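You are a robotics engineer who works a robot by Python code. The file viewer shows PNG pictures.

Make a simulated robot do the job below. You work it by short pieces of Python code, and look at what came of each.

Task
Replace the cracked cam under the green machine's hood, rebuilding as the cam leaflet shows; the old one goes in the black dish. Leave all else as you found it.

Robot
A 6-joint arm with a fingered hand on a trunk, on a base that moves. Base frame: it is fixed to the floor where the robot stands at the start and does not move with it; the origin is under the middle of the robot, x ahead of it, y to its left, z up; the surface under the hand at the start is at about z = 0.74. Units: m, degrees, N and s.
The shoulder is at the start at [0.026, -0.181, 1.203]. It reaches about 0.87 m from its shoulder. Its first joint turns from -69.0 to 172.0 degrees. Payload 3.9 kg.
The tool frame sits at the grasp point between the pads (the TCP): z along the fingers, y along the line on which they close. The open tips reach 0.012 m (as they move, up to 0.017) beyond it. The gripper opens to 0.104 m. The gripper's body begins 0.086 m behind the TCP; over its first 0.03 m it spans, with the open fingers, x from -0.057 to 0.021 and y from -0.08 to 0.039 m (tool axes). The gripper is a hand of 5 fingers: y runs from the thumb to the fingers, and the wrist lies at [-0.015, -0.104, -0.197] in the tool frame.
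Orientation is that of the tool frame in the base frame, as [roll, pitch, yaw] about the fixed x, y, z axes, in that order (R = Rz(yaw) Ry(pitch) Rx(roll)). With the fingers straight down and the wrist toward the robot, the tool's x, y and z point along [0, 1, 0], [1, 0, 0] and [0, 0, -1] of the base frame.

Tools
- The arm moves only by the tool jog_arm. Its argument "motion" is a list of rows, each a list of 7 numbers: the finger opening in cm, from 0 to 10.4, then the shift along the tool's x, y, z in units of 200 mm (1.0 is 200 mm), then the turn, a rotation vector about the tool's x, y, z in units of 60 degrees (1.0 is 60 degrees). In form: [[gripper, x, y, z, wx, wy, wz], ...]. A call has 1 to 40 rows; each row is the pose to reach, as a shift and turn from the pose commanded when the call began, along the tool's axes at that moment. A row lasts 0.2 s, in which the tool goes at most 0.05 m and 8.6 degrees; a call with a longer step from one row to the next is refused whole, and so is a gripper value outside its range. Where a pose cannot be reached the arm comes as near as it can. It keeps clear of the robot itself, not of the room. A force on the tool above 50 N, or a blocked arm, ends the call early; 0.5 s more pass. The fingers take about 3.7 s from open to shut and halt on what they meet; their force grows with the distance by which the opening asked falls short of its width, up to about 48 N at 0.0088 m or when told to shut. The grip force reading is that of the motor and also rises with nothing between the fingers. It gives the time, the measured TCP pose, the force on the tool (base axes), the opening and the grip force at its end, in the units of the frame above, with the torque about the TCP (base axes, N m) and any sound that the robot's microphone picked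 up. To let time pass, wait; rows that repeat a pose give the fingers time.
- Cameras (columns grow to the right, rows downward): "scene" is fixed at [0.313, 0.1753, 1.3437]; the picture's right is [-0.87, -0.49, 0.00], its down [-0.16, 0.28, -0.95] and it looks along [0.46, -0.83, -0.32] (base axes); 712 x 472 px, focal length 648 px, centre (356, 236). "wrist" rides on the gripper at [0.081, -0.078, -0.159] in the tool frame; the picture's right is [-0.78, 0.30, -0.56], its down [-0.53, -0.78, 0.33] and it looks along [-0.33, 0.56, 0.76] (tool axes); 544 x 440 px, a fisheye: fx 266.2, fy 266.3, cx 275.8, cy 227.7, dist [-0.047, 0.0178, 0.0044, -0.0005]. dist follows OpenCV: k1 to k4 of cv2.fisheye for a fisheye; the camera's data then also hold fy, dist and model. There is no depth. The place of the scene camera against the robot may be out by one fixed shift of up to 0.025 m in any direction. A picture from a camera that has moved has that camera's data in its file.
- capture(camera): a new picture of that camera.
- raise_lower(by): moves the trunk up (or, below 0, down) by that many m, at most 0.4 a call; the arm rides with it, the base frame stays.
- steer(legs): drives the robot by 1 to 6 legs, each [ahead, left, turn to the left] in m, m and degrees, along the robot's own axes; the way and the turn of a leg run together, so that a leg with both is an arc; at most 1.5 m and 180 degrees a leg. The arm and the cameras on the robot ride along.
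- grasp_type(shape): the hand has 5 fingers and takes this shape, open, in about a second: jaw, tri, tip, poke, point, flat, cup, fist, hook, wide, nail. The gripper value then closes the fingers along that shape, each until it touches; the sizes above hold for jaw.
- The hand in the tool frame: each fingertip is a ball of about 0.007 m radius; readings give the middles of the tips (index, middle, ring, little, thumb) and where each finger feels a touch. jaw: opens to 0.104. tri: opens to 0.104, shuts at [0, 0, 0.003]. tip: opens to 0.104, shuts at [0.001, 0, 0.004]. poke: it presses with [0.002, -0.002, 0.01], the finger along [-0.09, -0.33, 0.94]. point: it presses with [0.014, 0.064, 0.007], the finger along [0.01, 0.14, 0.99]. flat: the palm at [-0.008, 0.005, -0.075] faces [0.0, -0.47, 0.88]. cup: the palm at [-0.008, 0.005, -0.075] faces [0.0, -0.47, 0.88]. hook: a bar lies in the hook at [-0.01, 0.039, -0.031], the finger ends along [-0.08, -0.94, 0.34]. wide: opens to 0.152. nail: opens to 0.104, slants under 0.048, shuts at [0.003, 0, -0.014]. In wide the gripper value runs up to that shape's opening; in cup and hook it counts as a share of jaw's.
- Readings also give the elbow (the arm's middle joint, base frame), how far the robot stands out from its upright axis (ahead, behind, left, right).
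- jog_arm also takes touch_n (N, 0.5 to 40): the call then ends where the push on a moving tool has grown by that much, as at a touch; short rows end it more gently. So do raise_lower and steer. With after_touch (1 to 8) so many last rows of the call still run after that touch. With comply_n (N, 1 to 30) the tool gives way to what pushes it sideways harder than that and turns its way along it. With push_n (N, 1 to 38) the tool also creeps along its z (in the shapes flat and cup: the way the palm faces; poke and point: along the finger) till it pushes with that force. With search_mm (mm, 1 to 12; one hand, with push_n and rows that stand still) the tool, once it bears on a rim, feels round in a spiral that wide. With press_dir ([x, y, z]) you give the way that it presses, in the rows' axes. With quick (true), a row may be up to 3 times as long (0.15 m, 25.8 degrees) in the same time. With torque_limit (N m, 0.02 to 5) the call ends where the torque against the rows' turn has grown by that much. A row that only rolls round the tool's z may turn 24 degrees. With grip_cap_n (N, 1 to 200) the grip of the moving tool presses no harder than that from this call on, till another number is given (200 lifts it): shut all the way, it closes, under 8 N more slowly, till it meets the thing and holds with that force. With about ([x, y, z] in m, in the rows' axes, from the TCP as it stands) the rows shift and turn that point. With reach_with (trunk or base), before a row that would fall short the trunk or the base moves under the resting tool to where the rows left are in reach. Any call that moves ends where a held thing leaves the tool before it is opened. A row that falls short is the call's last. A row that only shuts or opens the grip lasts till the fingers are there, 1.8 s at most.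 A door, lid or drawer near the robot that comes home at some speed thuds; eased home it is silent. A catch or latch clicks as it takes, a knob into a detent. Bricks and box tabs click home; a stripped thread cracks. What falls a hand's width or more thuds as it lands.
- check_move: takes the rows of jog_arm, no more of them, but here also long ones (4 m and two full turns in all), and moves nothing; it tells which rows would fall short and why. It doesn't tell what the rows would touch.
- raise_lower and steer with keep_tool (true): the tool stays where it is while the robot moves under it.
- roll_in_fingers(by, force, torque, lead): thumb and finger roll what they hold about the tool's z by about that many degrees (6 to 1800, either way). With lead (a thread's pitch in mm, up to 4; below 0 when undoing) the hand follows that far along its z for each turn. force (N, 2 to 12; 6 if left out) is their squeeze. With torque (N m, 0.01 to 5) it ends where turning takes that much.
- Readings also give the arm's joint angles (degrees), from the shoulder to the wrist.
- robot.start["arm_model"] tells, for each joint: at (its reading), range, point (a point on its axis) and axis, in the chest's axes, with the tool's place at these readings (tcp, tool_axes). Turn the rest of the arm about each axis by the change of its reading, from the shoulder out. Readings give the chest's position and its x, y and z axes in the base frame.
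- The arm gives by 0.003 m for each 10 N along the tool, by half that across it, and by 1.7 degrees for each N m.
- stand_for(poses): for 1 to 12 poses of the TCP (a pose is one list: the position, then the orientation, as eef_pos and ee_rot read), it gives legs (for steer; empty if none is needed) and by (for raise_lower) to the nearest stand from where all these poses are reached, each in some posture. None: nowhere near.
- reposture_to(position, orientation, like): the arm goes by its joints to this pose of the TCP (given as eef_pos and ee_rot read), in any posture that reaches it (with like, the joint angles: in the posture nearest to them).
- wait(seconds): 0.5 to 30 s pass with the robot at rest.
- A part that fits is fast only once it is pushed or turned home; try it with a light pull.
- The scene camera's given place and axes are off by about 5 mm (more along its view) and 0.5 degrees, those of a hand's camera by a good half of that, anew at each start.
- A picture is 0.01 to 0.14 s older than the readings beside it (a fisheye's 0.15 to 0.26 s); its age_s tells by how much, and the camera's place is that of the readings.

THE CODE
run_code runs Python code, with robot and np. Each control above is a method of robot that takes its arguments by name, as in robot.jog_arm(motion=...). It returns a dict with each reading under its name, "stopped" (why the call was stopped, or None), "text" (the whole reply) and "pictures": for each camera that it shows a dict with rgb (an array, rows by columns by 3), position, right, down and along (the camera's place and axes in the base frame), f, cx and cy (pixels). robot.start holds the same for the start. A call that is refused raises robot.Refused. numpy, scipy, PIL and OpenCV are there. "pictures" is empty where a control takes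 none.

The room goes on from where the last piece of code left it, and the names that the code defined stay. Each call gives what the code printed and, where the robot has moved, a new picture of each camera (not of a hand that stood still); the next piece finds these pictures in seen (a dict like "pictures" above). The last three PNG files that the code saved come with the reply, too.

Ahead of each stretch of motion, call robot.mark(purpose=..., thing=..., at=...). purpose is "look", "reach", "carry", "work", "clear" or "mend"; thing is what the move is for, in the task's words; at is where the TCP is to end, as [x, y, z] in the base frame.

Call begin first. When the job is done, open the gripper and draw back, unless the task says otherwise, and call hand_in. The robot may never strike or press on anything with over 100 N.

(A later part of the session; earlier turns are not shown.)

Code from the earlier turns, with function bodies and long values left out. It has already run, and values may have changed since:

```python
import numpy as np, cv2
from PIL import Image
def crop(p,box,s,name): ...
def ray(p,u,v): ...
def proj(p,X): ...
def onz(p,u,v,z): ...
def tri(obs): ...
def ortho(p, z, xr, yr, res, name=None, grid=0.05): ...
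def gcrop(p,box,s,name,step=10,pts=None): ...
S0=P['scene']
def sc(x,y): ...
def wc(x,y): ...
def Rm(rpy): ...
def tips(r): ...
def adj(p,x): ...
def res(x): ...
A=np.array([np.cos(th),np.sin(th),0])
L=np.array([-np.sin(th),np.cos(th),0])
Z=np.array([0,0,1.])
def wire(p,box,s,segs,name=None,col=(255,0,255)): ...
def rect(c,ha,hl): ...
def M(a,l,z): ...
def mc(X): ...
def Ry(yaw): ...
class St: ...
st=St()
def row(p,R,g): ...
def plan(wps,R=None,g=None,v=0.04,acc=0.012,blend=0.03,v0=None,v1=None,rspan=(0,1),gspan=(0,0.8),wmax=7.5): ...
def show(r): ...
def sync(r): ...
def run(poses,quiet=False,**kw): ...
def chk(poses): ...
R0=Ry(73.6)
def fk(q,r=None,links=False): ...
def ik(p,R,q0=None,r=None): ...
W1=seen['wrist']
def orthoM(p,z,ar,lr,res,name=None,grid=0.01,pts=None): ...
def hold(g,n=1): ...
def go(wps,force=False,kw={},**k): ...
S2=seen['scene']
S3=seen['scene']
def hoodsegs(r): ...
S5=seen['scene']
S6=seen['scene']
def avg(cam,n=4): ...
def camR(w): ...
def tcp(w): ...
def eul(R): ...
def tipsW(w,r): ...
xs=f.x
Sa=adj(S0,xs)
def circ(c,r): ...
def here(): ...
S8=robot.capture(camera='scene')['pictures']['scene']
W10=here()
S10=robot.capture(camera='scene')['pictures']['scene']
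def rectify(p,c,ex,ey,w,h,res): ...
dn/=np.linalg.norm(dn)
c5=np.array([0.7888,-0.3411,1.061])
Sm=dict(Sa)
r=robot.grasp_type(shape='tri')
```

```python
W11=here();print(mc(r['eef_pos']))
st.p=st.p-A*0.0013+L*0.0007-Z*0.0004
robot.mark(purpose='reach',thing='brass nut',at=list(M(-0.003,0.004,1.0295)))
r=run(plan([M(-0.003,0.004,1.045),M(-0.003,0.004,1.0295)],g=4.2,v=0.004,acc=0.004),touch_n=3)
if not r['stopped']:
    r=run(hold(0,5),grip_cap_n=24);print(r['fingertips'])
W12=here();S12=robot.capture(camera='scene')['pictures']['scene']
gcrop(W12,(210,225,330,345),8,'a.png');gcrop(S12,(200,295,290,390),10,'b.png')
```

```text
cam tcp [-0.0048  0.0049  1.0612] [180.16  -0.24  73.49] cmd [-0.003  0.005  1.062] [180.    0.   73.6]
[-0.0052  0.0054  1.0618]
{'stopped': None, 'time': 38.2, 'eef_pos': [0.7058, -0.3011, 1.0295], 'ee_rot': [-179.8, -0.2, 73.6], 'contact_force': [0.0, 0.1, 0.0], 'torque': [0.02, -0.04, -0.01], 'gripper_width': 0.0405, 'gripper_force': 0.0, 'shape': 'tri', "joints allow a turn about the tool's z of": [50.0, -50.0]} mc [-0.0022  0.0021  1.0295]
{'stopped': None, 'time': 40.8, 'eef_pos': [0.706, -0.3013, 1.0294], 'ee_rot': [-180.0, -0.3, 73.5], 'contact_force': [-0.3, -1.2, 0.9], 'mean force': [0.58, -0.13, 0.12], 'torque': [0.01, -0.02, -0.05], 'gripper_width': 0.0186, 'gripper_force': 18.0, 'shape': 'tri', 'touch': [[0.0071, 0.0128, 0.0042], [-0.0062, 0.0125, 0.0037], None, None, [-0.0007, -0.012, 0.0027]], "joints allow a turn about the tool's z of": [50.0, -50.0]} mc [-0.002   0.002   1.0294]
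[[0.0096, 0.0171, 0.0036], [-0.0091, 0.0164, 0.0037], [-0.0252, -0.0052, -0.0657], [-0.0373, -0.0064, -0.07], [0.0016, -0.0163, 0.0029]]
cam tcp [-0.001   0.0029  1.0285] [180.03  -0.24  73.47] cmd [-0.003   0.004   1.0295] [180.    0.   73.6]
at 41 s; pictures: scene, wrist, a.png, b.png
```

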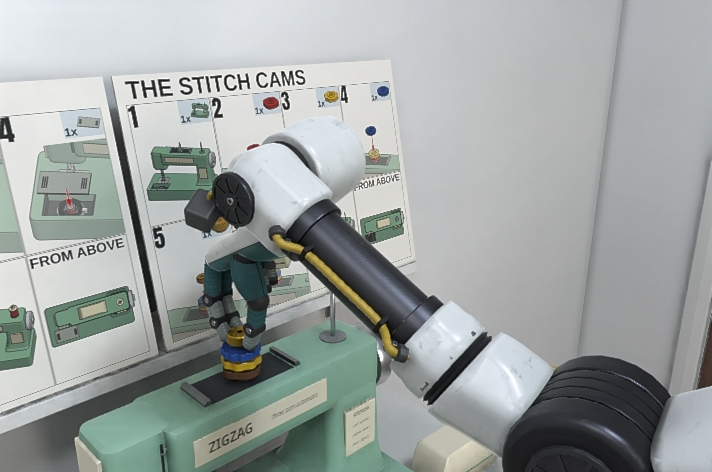

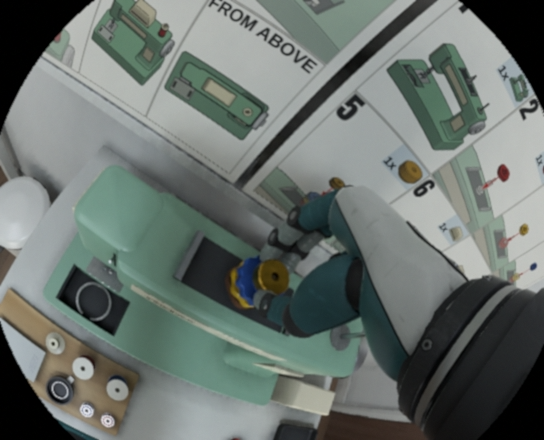

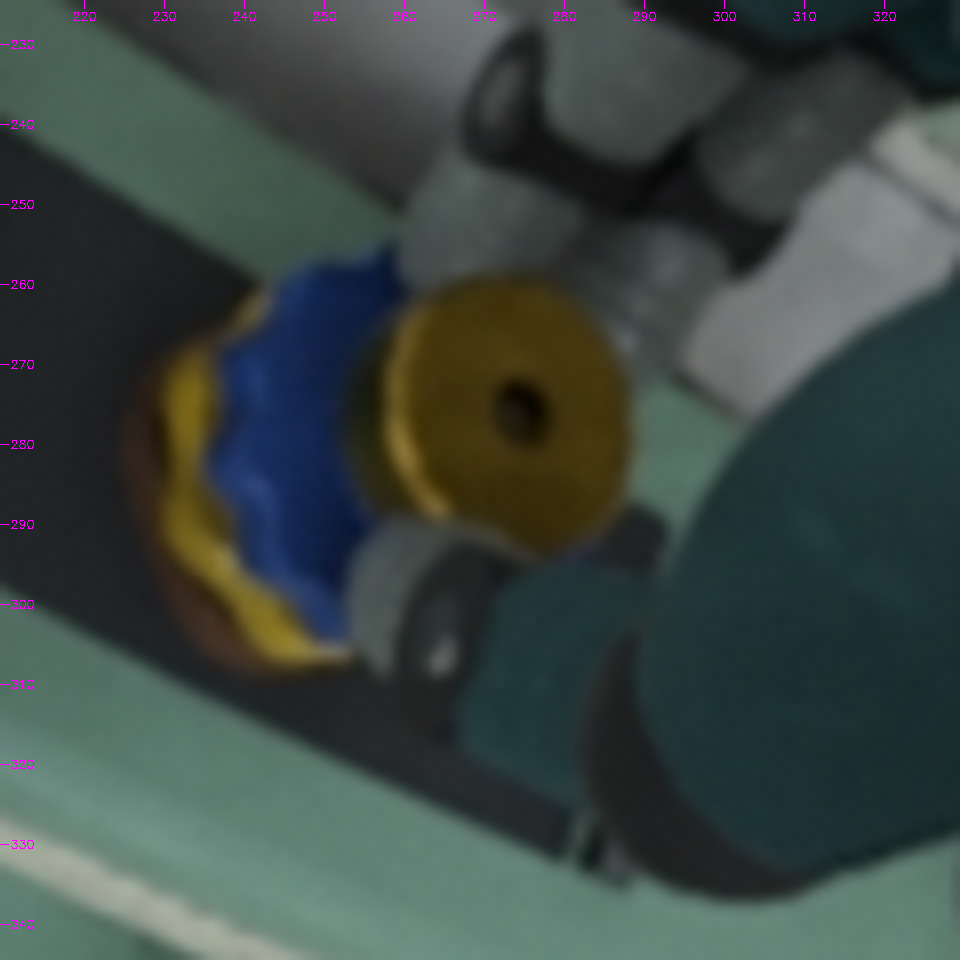

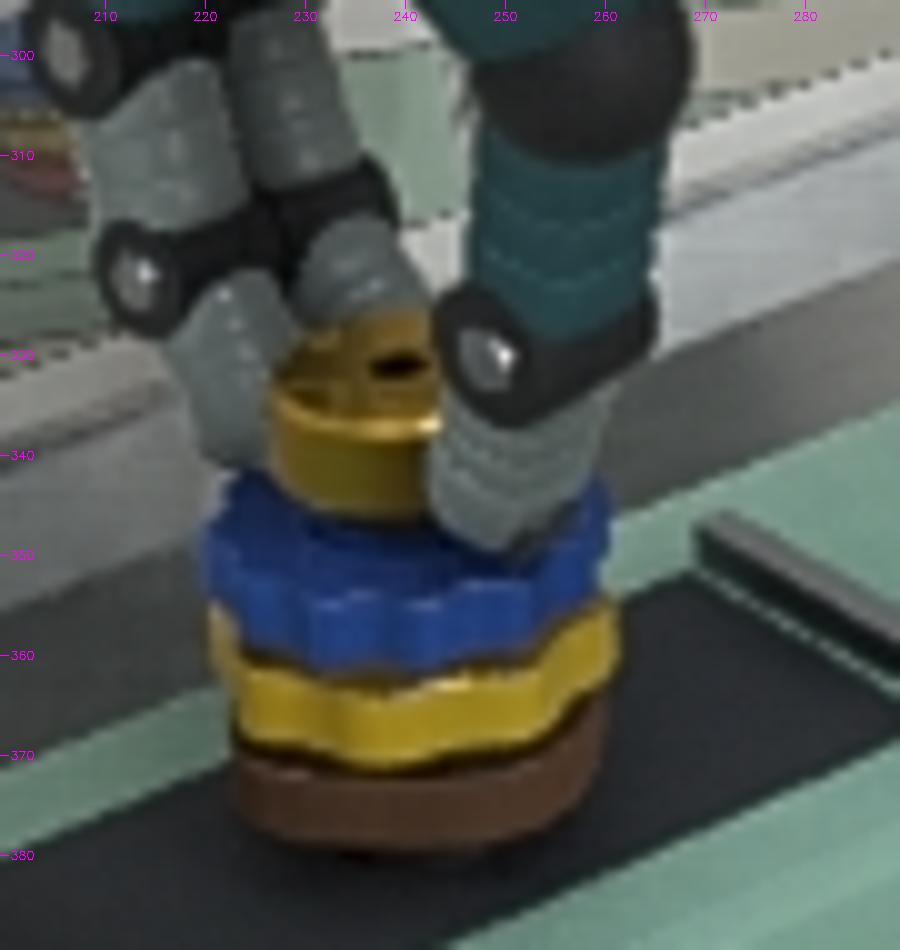

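```python
nut_grasp=dict(r);nut_cmd=st.p.copy()
robot.mark(purpose='work',thing='brass nut',at=list(M(-0.003,0.004,1.04)))
r=run(plan([st.p+Z*0.009],v=0.001,acc=0.001),touch_n=18);print(r['fingertips'])
def look(tag=''):
    w=here();s=robot.capture(camera='scene')['pictures']['scene']
    gcrop(w,(210,225,330,345),7,'a.png');gcrop(s,(195,285,300,390),8,'b.png')
    Image.fromarray(np.hstack([np.array(Image.open('a.png')),np.array(Image.open('b.png'))])).save('a.png');import os;os.remove('b.png')
    return w,adj(s,xs)
W13,S13=look()
```

```text
{'stopped': None, 'time': 42.9, 'eef_pos': [0.7051, -0.2985, 1.0316], 'ee_rot': [-179.5, -0.1, 73.5], 'contact_force': [0.3, -2.8, -14.3], 'torque': [0.0, -0.01, -0.01], 'gripper_width': 0.0165, 'gripper_force': 23.9, 'shape': 'tri', 'touch': [[0.0069, 0.0115, 0.0038], [-0.0071, 0.013, 0.0035], None, None, [-0.0002, -0.0112, 0.0027]], "joints allow a turn about the tool's z of": [50.0, -50.0]} mc [-0.0036  0.0044  1.0316]
[[0.0091, 0.0162, 0.0041], [-0.0105, 0.0175, 0.0041], [-0.0264, -0.0041, -0.065], [-0.0372, -0.0047, -0.0706], [-0.0002, -0.017, 0.0026]]
cam tcp [-0.0013  0.0031  1.0298] [180.39  -0.12  73.47] cmd [-0.003   0.004   1.0385] [180.    0.   73.6]
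at 43 s; pictures: scene, wrist, a.png
```

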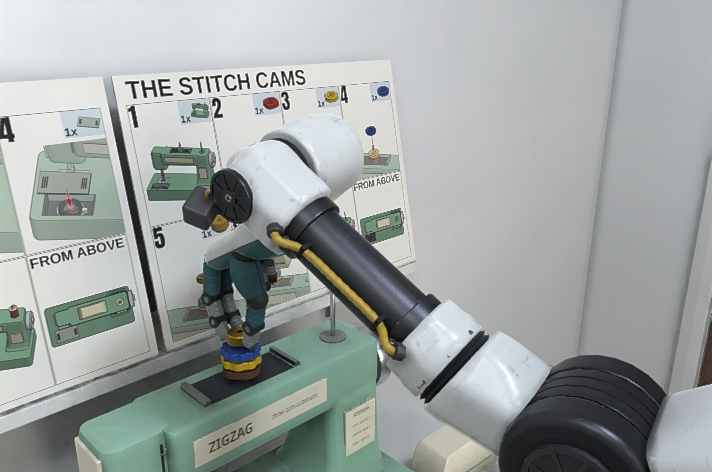

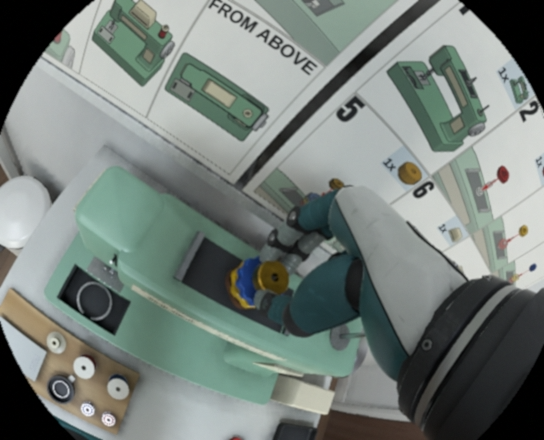

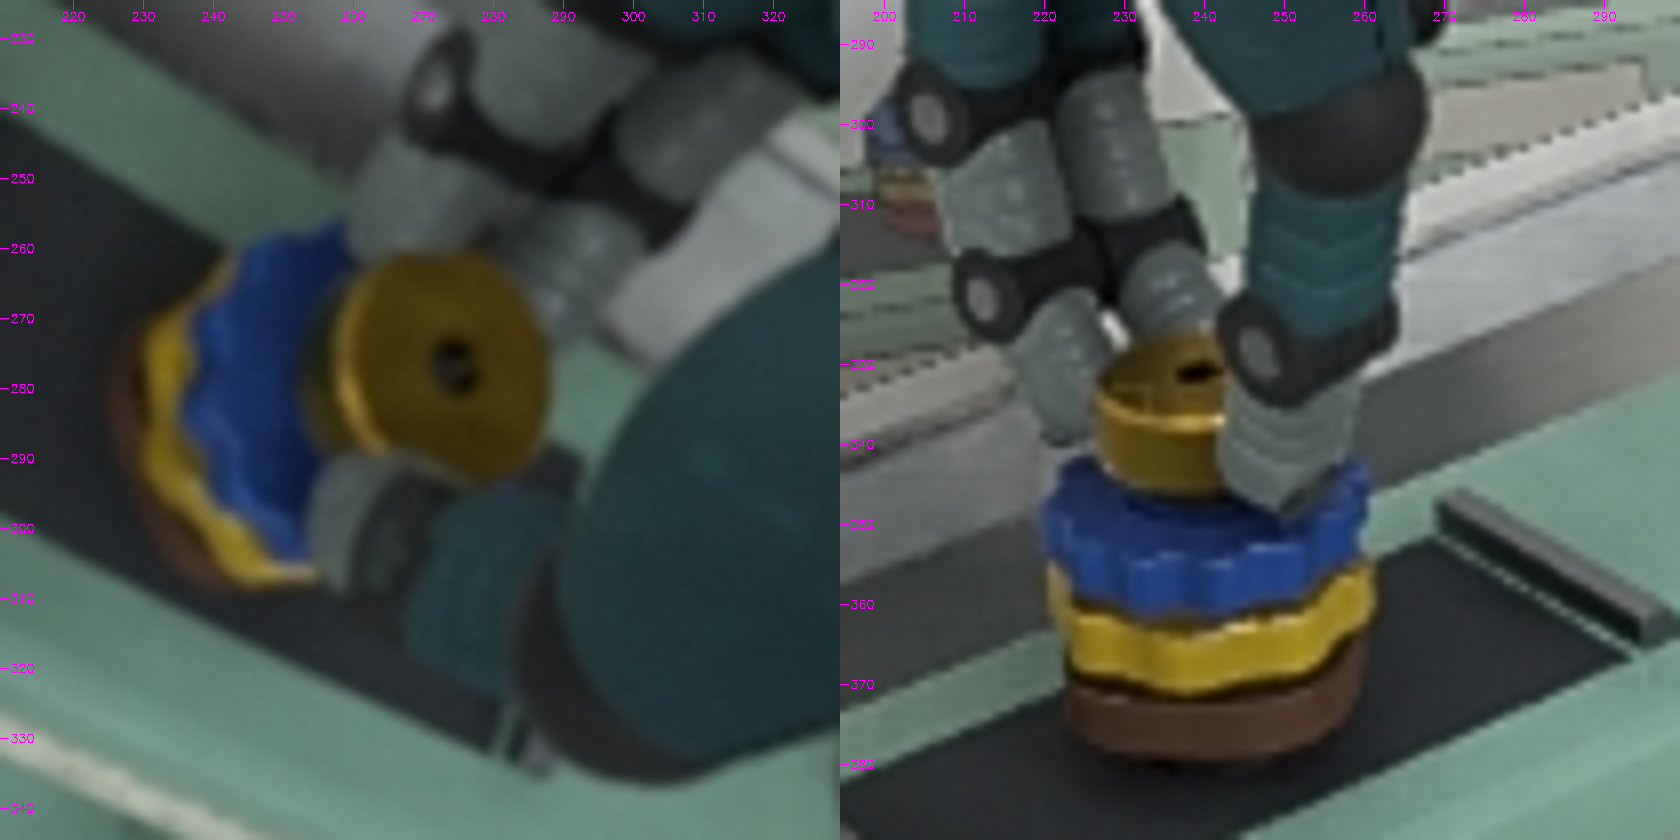

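```python
ps=[(st.p-Z*0.003,st.R,0),(st.p-Z*0.005,st.R,0)]+[(st.p-Z*0.005,Ry(73.6+d),0) for d in(2,4,7,10,13,16)]
r=run(ps,torque_limit=0.3);print(r['fingertips'])
r=robot.wait(seconds=0.5);show(r)
W14,S14=look()
```

```text
{'stopped': None, 'time': 44.7, 'eef_pos': [0.7053, -0.2987, 1.0312], 'ee_rot': [-179.7, -0.2, 89.3], 'contact_force': [-1.9, -1.8, -8.3], 'torque': [-0.01, 0.01, 0.0], 'gripper_width': 0.0164, 'gripper_force': 24.2, 'shape': 'tri', 'touch': [[0.0068, 0.0121, 0.0037], [-0.0064, 0.0129, 0.0038], None, None, [-0.0001, -0.0117, 0.0027]], "joints allow a turn about the tool's z of": [70.0, -40.0]} mc [-0.0034  0.0043  1.0312]
[[0.0086, 0.0148, 0.0043], [-0.0102, 0.0159, 0.0043], [-0.0264, -0.0041, -0.065], [-0.0372, -0.0047, -0.0706], [-0.0002, -0.017, 0.0026]]
{'stopped': None, 'time': 45.2, 'eef_pos': [0.7054, -0.2987, 1.0313], 'ee_rot': [-179.7, -0.2, 89.3], 'contact_force': [-1.8, -2.7, -7.8], 'mean force': [-2.31, -2.59, -8.5], 'torque': [-0.02, 0.02, -0.03], 'gripper_width': 0.0163, 'gripper_force': 23.7, 'shape': 'tri', 'touch': [[0.0072, 0.0121, 0.0041], [-0.0072, 0.0131, 0.0035], None, None, [0.0001, -0.012, 0.0028]]} mc [-0.0033  0.0043  1.0313]
cam tcp [-0.0022  0.0037  1.0292] [180.31  -0.32  89.34] cmd [-0.003   0.004   1.0335] [180.    0.   89.6]
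at 45 s; pictures: scene, wrist, a.png
```

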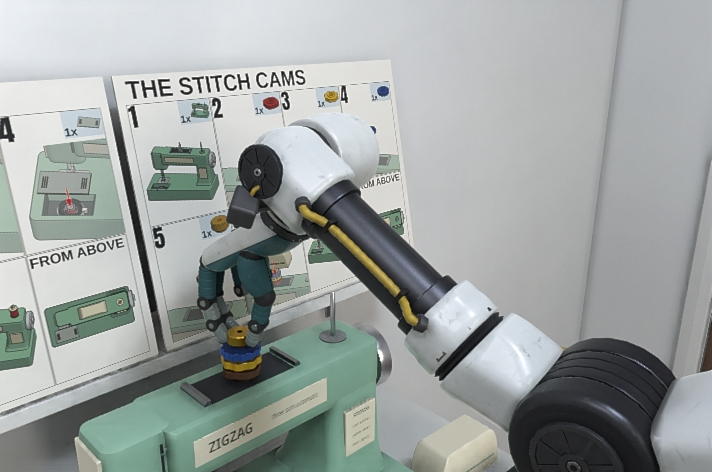

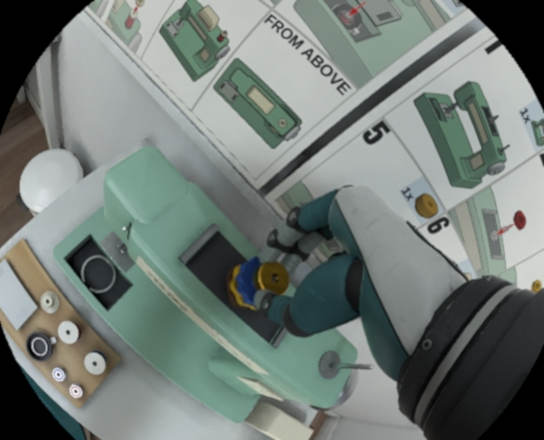

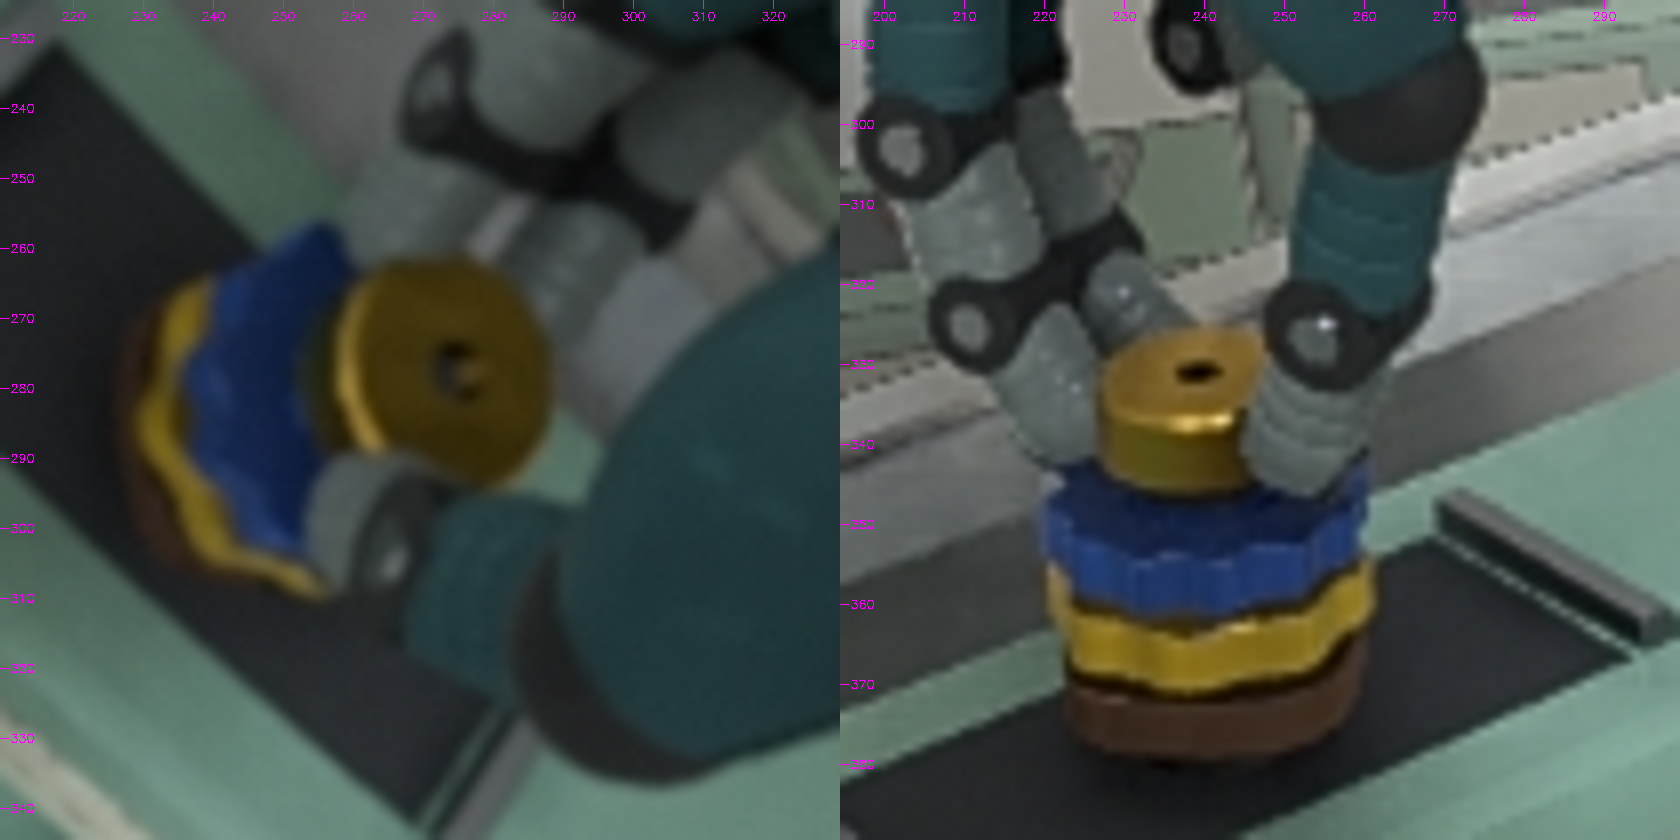

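```python
S15,_=avg('scene',8)
def holec(s,c=(239.4,331),hw=4,hh=3):
    u0,v0=int(round(c[0])),int(round(c[1]))
    im=s['rgb'][v0-hh:v0+hh+1,u0-hw:u0+2,0].astype(float)
    bg=(im[0]+im[-1])/2;w=np.clip(1-im/bg-0.15,0,None);vv,uu=np.mgrid[v0-hh:v0+hh+1,u0-hw:u0+2]
    return round((w*uu).sum()/w.sum(),3),round((w*vv).sum()/w.sum(),3)
for n,s in(('S2',S2),('S3',S3),('S5',S5),('S6',S6),('S8',S8),('S10',S10),('S12',S12),('S13',S13),('S14',S14),('S15',S15)):
    print(n,holec(s),s['rgb'][342:349,234:241,0].mean(1).round(0),s['rgb'][322:329,239:243,0].mean(1).round(0)-s['rgb'][322:329,239:243,2].mean(1).round(0))
```

```text
S2 (np.float64(238.843), np.float64(331.165)) [83. 83. 84. 83. 54. 24. 26.] [ 0.  1.  5. 21. 52. 80. 90.]
S3 (np.float64(238.835), np.float64(331.168)) [83. 83. 83. 83. 54. 24. 27.] [ 1.  1.  4. 21. 52. 79. 90.]
S5 (np.float64(238.842), np.float64(331.164)) [82. 83. 83. 83. 54. 23. 27.] [ 1.  1.  5. 21. 53. 80. 90.]
S6 (np.float64(238.847), np.float64(331.159)) [79. 78. 79. 78. 51. 21. 24.] [ 3.  3.  7. 24. 56. 82. 92.]
S8 (np.float64(238.871), np.float64(331.222)) [71. 70. 71. 72. 48. 19. 18.] [ 4.  4.  8. 24. 50. 71. 76.]
S10 (np.float64(238.83), np.float64(331.197)) [70. 70. 71. 71. 46. 19. 22.] [ 3.  3.  6. 22. 46. 68. 77.]
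S12 (np.float64(238.766), np.float64(331.213)) [74. 74. 75. 74. 49. 19. 18.] [-3. -4. -1. 14. 39. 58. 63.]
S13 (np.float64(238.774), np.float64(331.169)) [72. 73. 74. 74. 48. 19. 19.] [-7. -7. -5.  4. 21. 40. 49.]
S14 (np.float64(238.806), np.float64(331.134)) [80. 80. 80. 81. 50. 20. 19.] [ 8.  7. 12. 28. 56. 78. 84.]
S15 (np.float64(238.804), np.float64(331.141)) [80. 80. 80. 82. 50. 20. 19.] [ 8.  8. 10. 27. 56. 80. 84.]
at 45 s; pictures: none, as the robot has not moved
```

```python
ps=[(st.p-Z*0.0004*(i+1),Ry(89.6+d),0) for i,d in enumerate((5,12,19,26,30))]
r=run(ps,torque_limit=0.3);print(r['fingertips'])
S16,_=avg('scene',6)
for n,s in(('S15',S15),('S16',S16)):
    print(n,holec(s),s['rgb'][342:349,234:241,0].mean(1).round(1),s['rgb'][322:329,239:243,0].mean(1).round(0)-s['rgb'][322:329,239:243,2].mean(1).round(0))
W16,_=look()
```

```text
{'stopped': None, 'time': 46.7, 'eef_pos': [0.7066, -0.3007, 1.0315], 'ee_rot': [179.7, -0.1, 119.8], 'contact_force': [0.8, -2.8, -4.0], 'torque': [0.0, 0.04, -0.08], 'gripper_width': 0.0164, 'gripper_force': 24.3, 'shape': 'tri', 'touch': [[0.0054, 0.0121, 0.0049], [-0.0082, 0.0127, 0.0043], None, None, [0.0012, -0.0128, 0.0027]], "joints allow a turn about the tool's z of": [100.0, -10.0]} mc [-0.0015  0.0027  1.0315]
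[[0.0081, 0.0173, 0.0045], [-0.008, 0.0154, 0.004], [-0.0264, -0.0041, -0.065], [-0.0372, -0.0047, -0.0706], [0.0012, -0.0174, 0.0028]]
S15 (np.float64(238.804), np.float64(331.141)) [80.  79.9 80.4 81.6 50.  19.6 18.7] [ 8.  8. 10. 27. 56. 80. 84.]
S16 (np.float64(238.822), np.float64(331.079)) [81.7 82.1 82.9 83.  48.7 20.6 21.7] [ 7.  7. 12. 32. 64. 87. 92.]
cam tcp [-0.0015  0.0034  1.0303] [179.73  -0.01 119.68] cmd [-0.003   0.004   1.0315] [180.    0.  119.6]
at 47 s; pictures: scene, wrist, a.png
```

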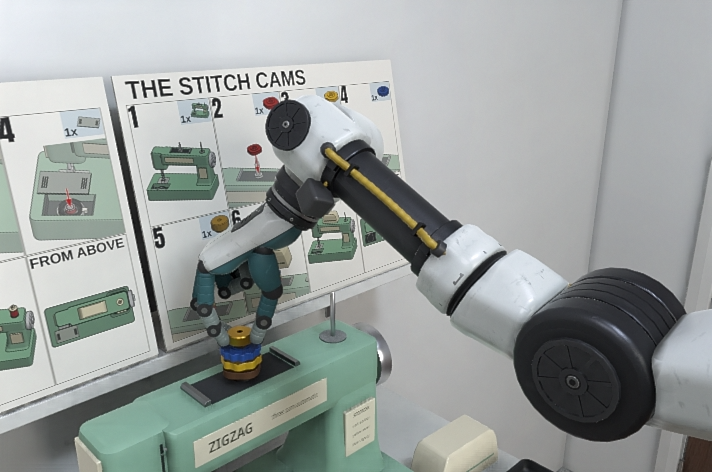

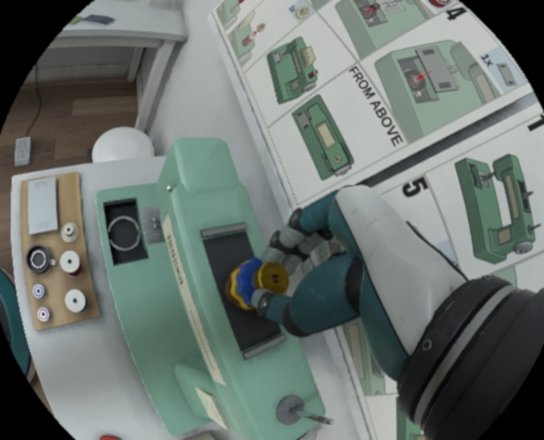

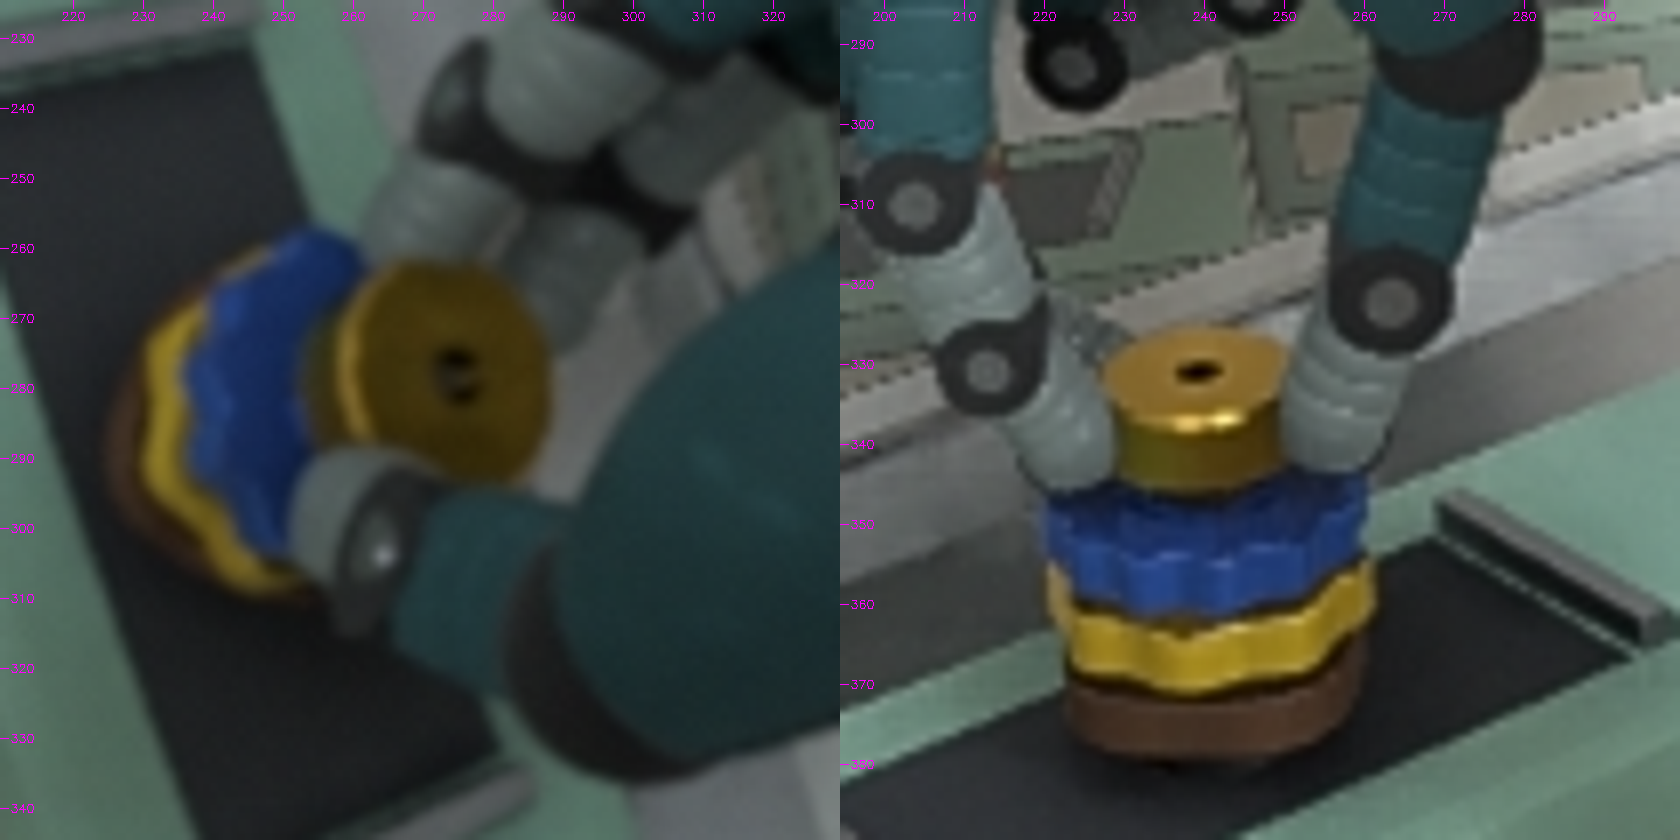

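```python
robot.mark(purpose='reach',thing='brass nut',at=list(M(-0.002,0.0035,1.0295)))
r=run([(st.p-Z*0.001,st.R,3.8)],quiet=True);print(r['gripper_width'])
r=run(plan([M(-0.002,0.0035,1.056)],R=R0,g=5.0,v=0.015),quiet=True)
r=robot.grasp_type(shape='tip');st.r=r;st.g=10.4
r=run(plan([M(-0.002,0.0035,1.0295)],g=3.8,v=0.004,acc=0.004),touch_n=3)
W17,S17=look()
```

```text
0.0379
{'stopped': None, 'time': 53.8, 'eef_pos': [0.7067, -0.3003, 1.0285], 'ee_rot': [179.9, -0.3, 73.8], 'contact_force': [-0.1, 0.6, -0.9], 'torque': [-0.03, 0.01, -0.01], 'gripper_width': 0.0377, 'gripper_force': 0.1, 'shape': 'tip', "joints allow a turn about the tool's z of": [50.0, -50.0]} mc [-0.0016  0.0031  1.0285]
cam tcp [-0.0032  0.0038  1.0287] [180.03  -0.12  73.58] cmd [-0.002   0.0035  1.0295] [180.    0.   73.6]
at 54 s; pictures: scene, wrist, a.png
```

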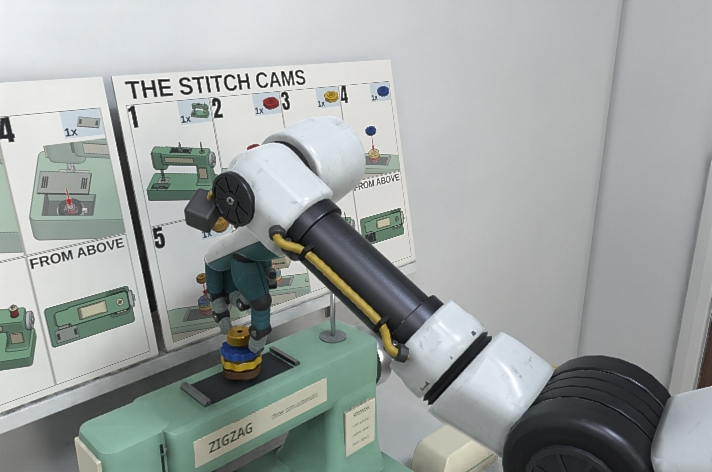

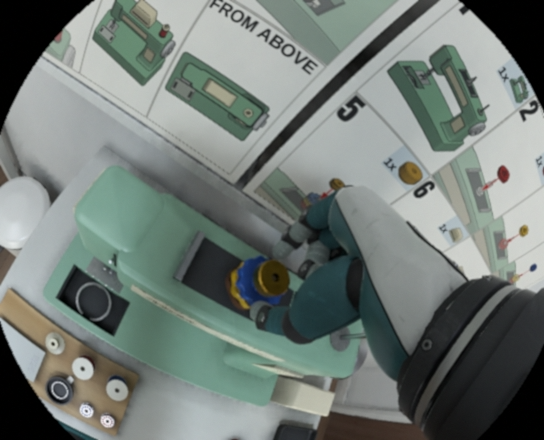

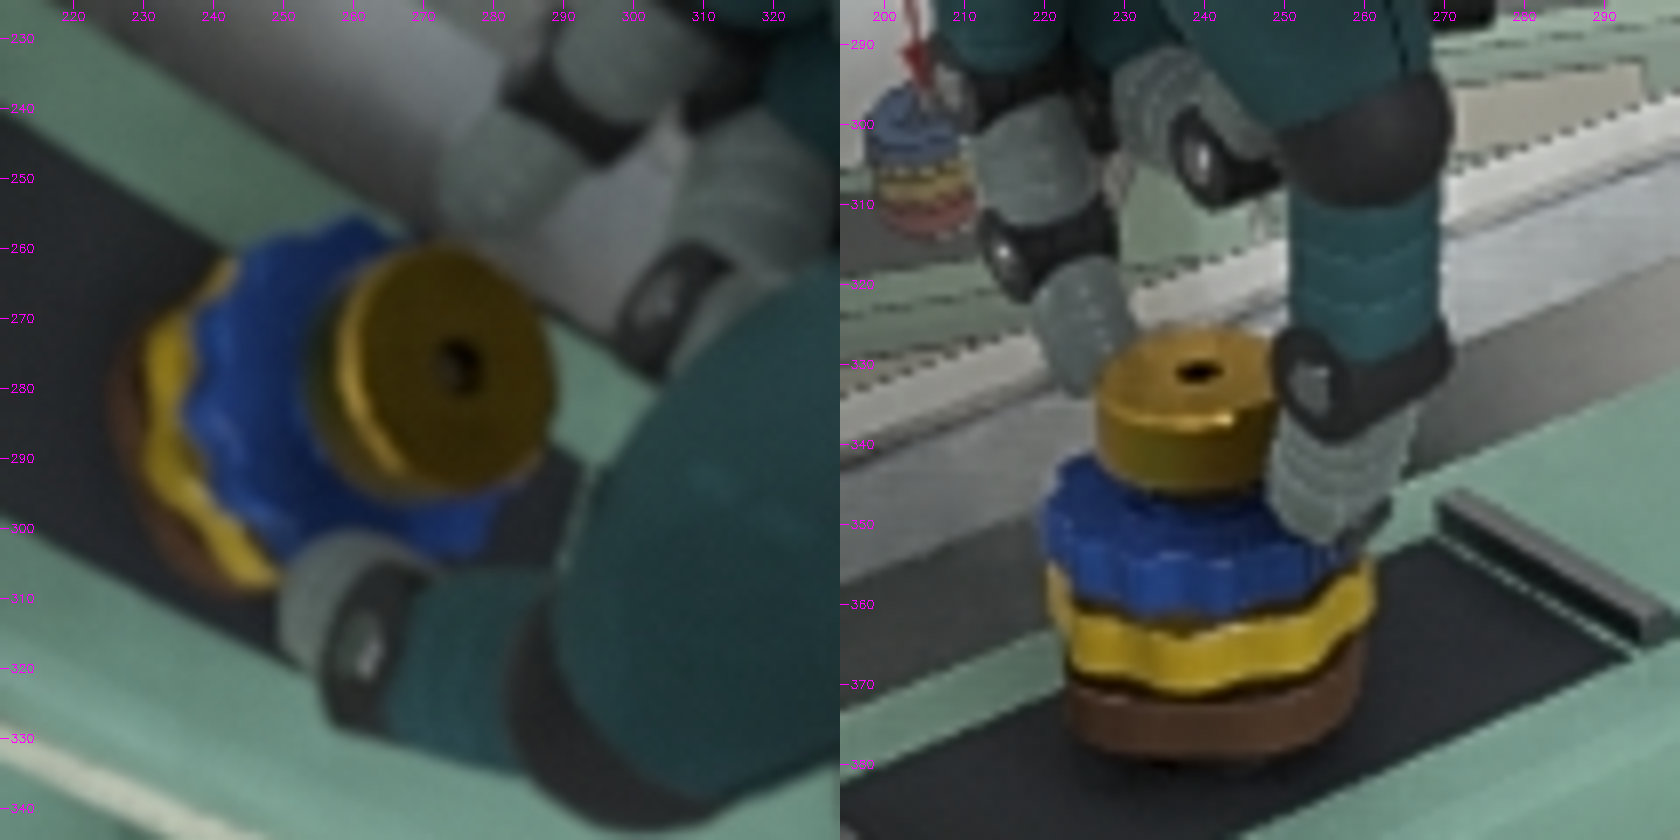

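```python
robot.mark(purpose='work',thing='brass nut',at=list(M(-0.002,0.0035,1.036)))
r=robot.roll_in_fingers(by=-360,lead=-1,force=6);st.r=r;print(r['text'])
W18,S18=look();print(holec(S18),holec(S18,(239.4,330)))
```

```text
time: 117.9
eef_pos: [0.707, -0.3007, 1.0303]
ee_rot: [179.4, 0.2, 103.1]
contact_force: [0.2, -0.5, 0.0]
mean force: [0.11, 0.24, 1.0]
torque: [0.01, -0.01, 0.0]
gripper_width: 0.0319
gripper_force: 0.0
shape: tip
fingertips: [[-0.0004, 0.023, 0.0028], [-0.0075, -0.003, -0.051], [-0.0254, -0.0068, -0.0567], [-0.0379, -0.0066, -0.0645], [-0.0007, -0.0234, 0.0032]]
joint angles: [69.7, 10.3, 0.0, 56.8, 16.7, -87.3, -16.6]
elbow: [0.3349, -0.2413, 1.0968]
trunk travel left (down, up): [-0.308, 0.149]
robot x, y, heading: [-0.0028, -0.0007, 0.1]
stands out: [0.752, 0.284, 0.284, 0.38]
chest position: [-0.0103, -0.0029, 1.2041]
chest axes: [[0.9981, 0.0002, -0.062], [0.0, 1.0, 0.0026], [0.062, -0.0026, 0.9981]]
fingers rolled: -330.0
strokes: 8
cam tcp [-0.0017  0.0034  1.0299] [179.38   0.16 103.  ] cmd [-0.002   0.0035  1.0295] [180.    0.   73.6]
(np.float64(238.804), np.float64(330.192)) (np.float64(238.801), np.float64(330.185))
at 118 s; pictures: scene, wrist, a.png
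```

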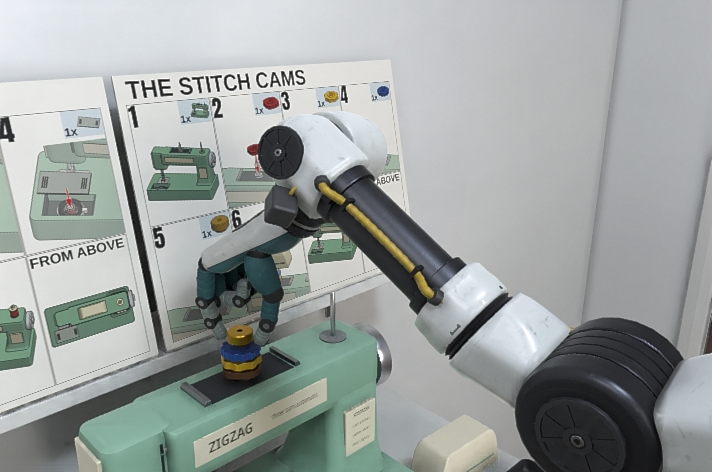

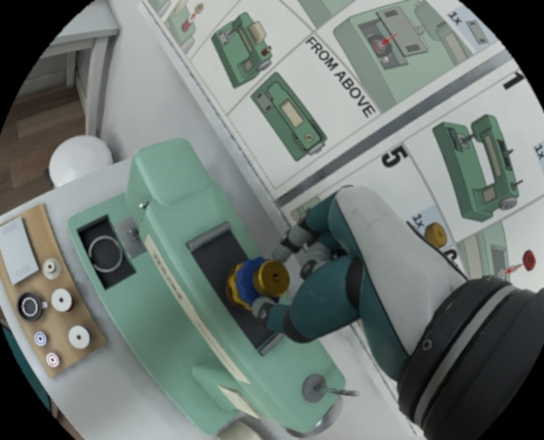

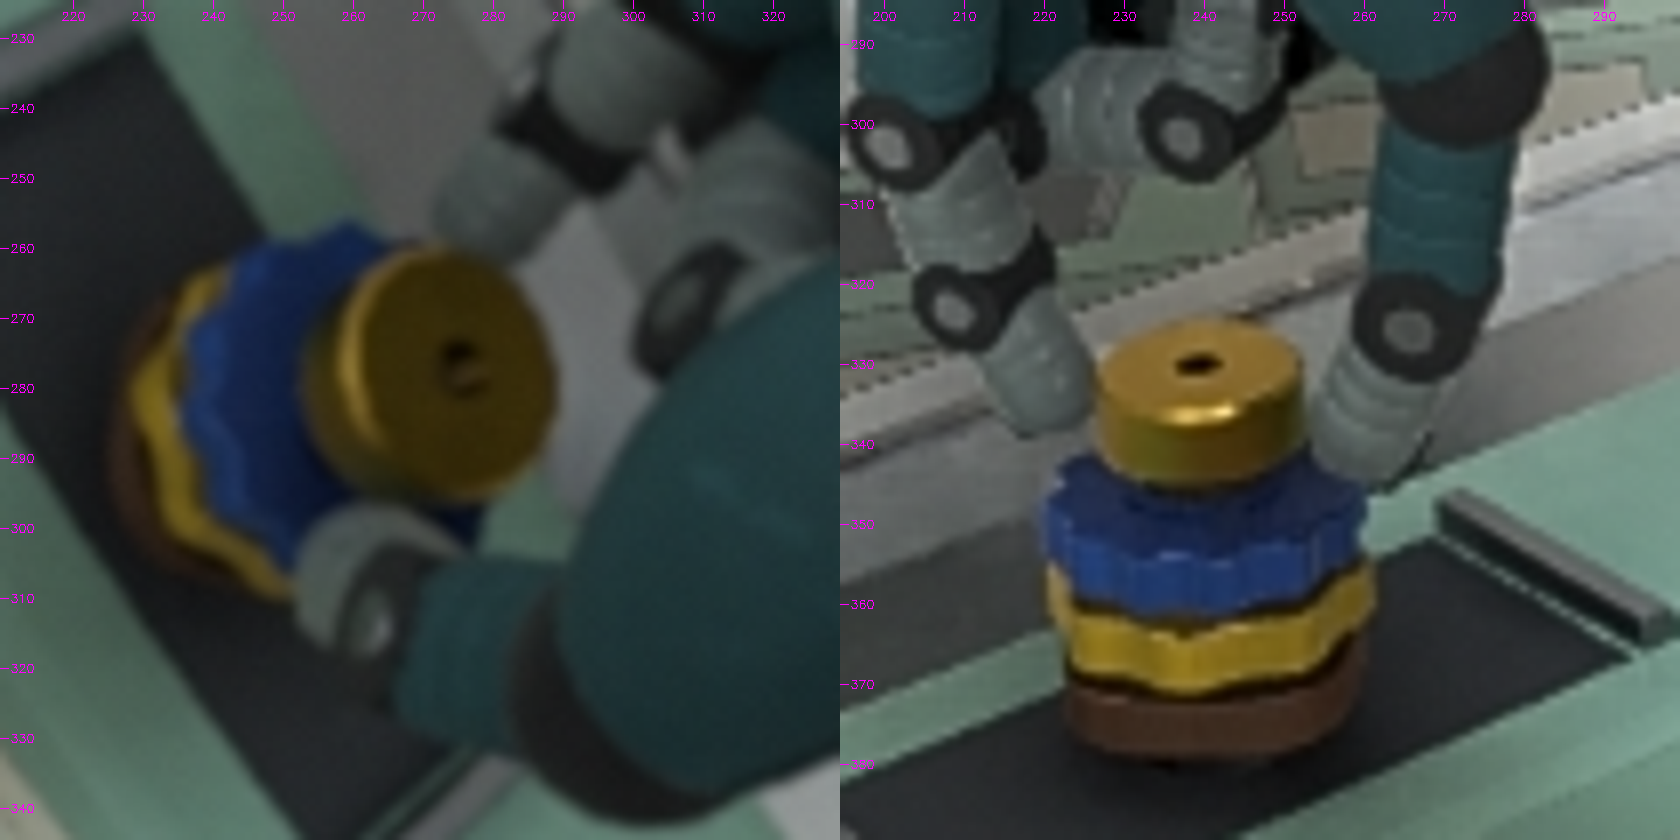

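```python
p,Rc=tcp(W18);st.p=(p+np.array(r['eef_pos']))/2;st.R=Ry(103.1);st.g=3.2
chk([(st.p,Ry(y),3.4) for y in(80,60,45,32,60,90,118)])
for y in(32,50,73.6,100,118):
    q,e=ik(st.p,Ry(y));print(y,q.round(0),[mc(j).round(3) for j in fk(q,links=True)[2][[3,5,6]]])
```

```text
every row is in reach
fingertips at the last pose, as now bent (base frame): [[0.728, -0.29, 1.027], [0.708, -0.309, 1.082], [0.712, -0.326, 1.088], [0.718, -0.336, 1.096], [0.687, -0.311, 1.028]]
32 [ 75.  -1.  -0.  37. -31. -88.  54.] [array([-0.378,  0.026,  1.127]), array([-0.09 ,  0.061,  1.227]), array([-0.065,  0.039,  1.183])]
50 [ 70.   1.   0.  50. -22. -87.  35.] [array([-0.382,  0.012,  1.098]), array([-0.103,  0.031,  1.227]), array([-0.073,  0.018,  1.183])]
73.6 [ 67.   5.  -0.  58.  -5. -86.  11.] [array([-0.381, -0.013,  1.085]), array([-0.106, -0.012,  1.227]), array([-0.073, -0.012,  1.183])]
100 [ 70.  10.  -0.  56.  15. -87. -14.] [array([-0.372, -0.041,  1.098]), array([-0.088, -0.057,  1.227]), array([-0.059, -0.042,  1.183])]
118 [ 75.  13.   0.  46.  26. -88. -33.] [array([-0.362, -0.054,  1.131]), array([-0.066, -0.081,  1.227]), array([-0.042, -0.058,  1.183])]
at 118 s; pictures: scene, wrist
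```

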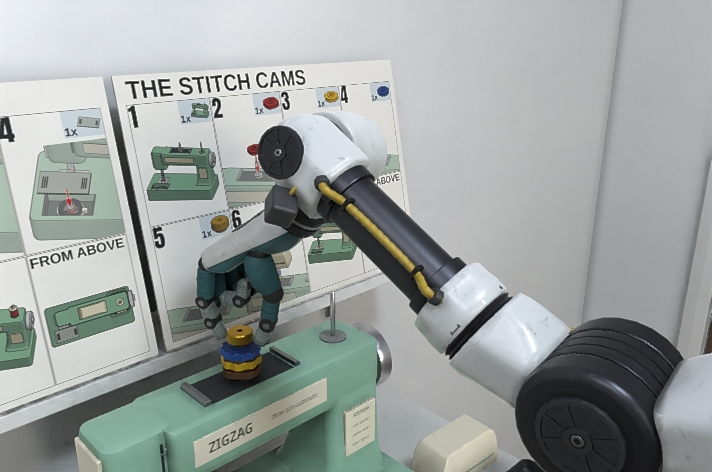

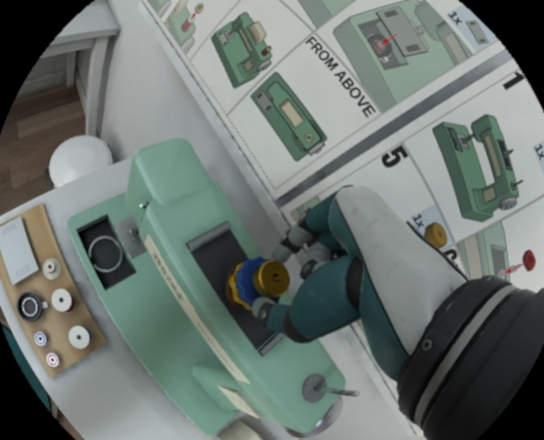

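```python
st.R=Rm([179.6,0.2,103.1])
nz=1.0298;nv=330.19
def nutv(s,v):
    for _ in range(2): v=holec(s,(239.4,v))[1]
    return float(v)
def stroke(first=False):
    global nz,nv
    c=M(-0.002,0.0035,nz)
    if first: ps=[(c,Ry(96),3.5)]+[(c,Ry(y),3.5) for y in(76,56,42,36)]
    else: ps=[(c,st.R,3.5),(c,st.R,3.5)]+[(c,Ry(y),3.5) for y in(104,84,64,46,36)]
    run(ps,quiet=True)
    r0=run(hold(0,2),quiet=True,grip_cap_n=9)
    c2=c+Z*0.002
    r=run([(c2,st.R,0)]+[(c2,Ry(y),0) for y in(44,59,76,93,108,116)],quiet=True,torque_limit=0.4)
    s=robot.capture(camera='scene')['pictures']['scene'];v=nutv(s,nv-0.5)
    print(r['time'],r['stopped'],r.get('heard'),'grip',r0['gripper_force'],r['gripper_force'],r['gripper_width'],'F',r0['contact_force'],r['contact_force'],'T',r['torque'][2],mc(r['eef_pos']),'rise px %.2f'%(nv-v),r['fingertips'][0],r['fingertips'][4])
    d=nv-v;nv=v;nz+=0.00025
    return r,d
r,d=stroke(True)
_=look()
```

```text
122.9 None None grip 9.0 9.3 0.0215 F [-1.3, -0.1, 0.1] [-0.4, -0.5, -2.4] T -0.06 [-0.002   0.0039  1.0319] rise px 0.17 [-0.0002, 0.0175, 0.0038] [0.0002, -0.0189, 0.0027]
cam tcp [-0.0023  0.0041  1.0318] [179.79   0.12 115.97] cmd [-0.002   0.0035  1.0318] [180.   0. 116.]
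at 123 s; pictures: scene, wrist, a.png
```

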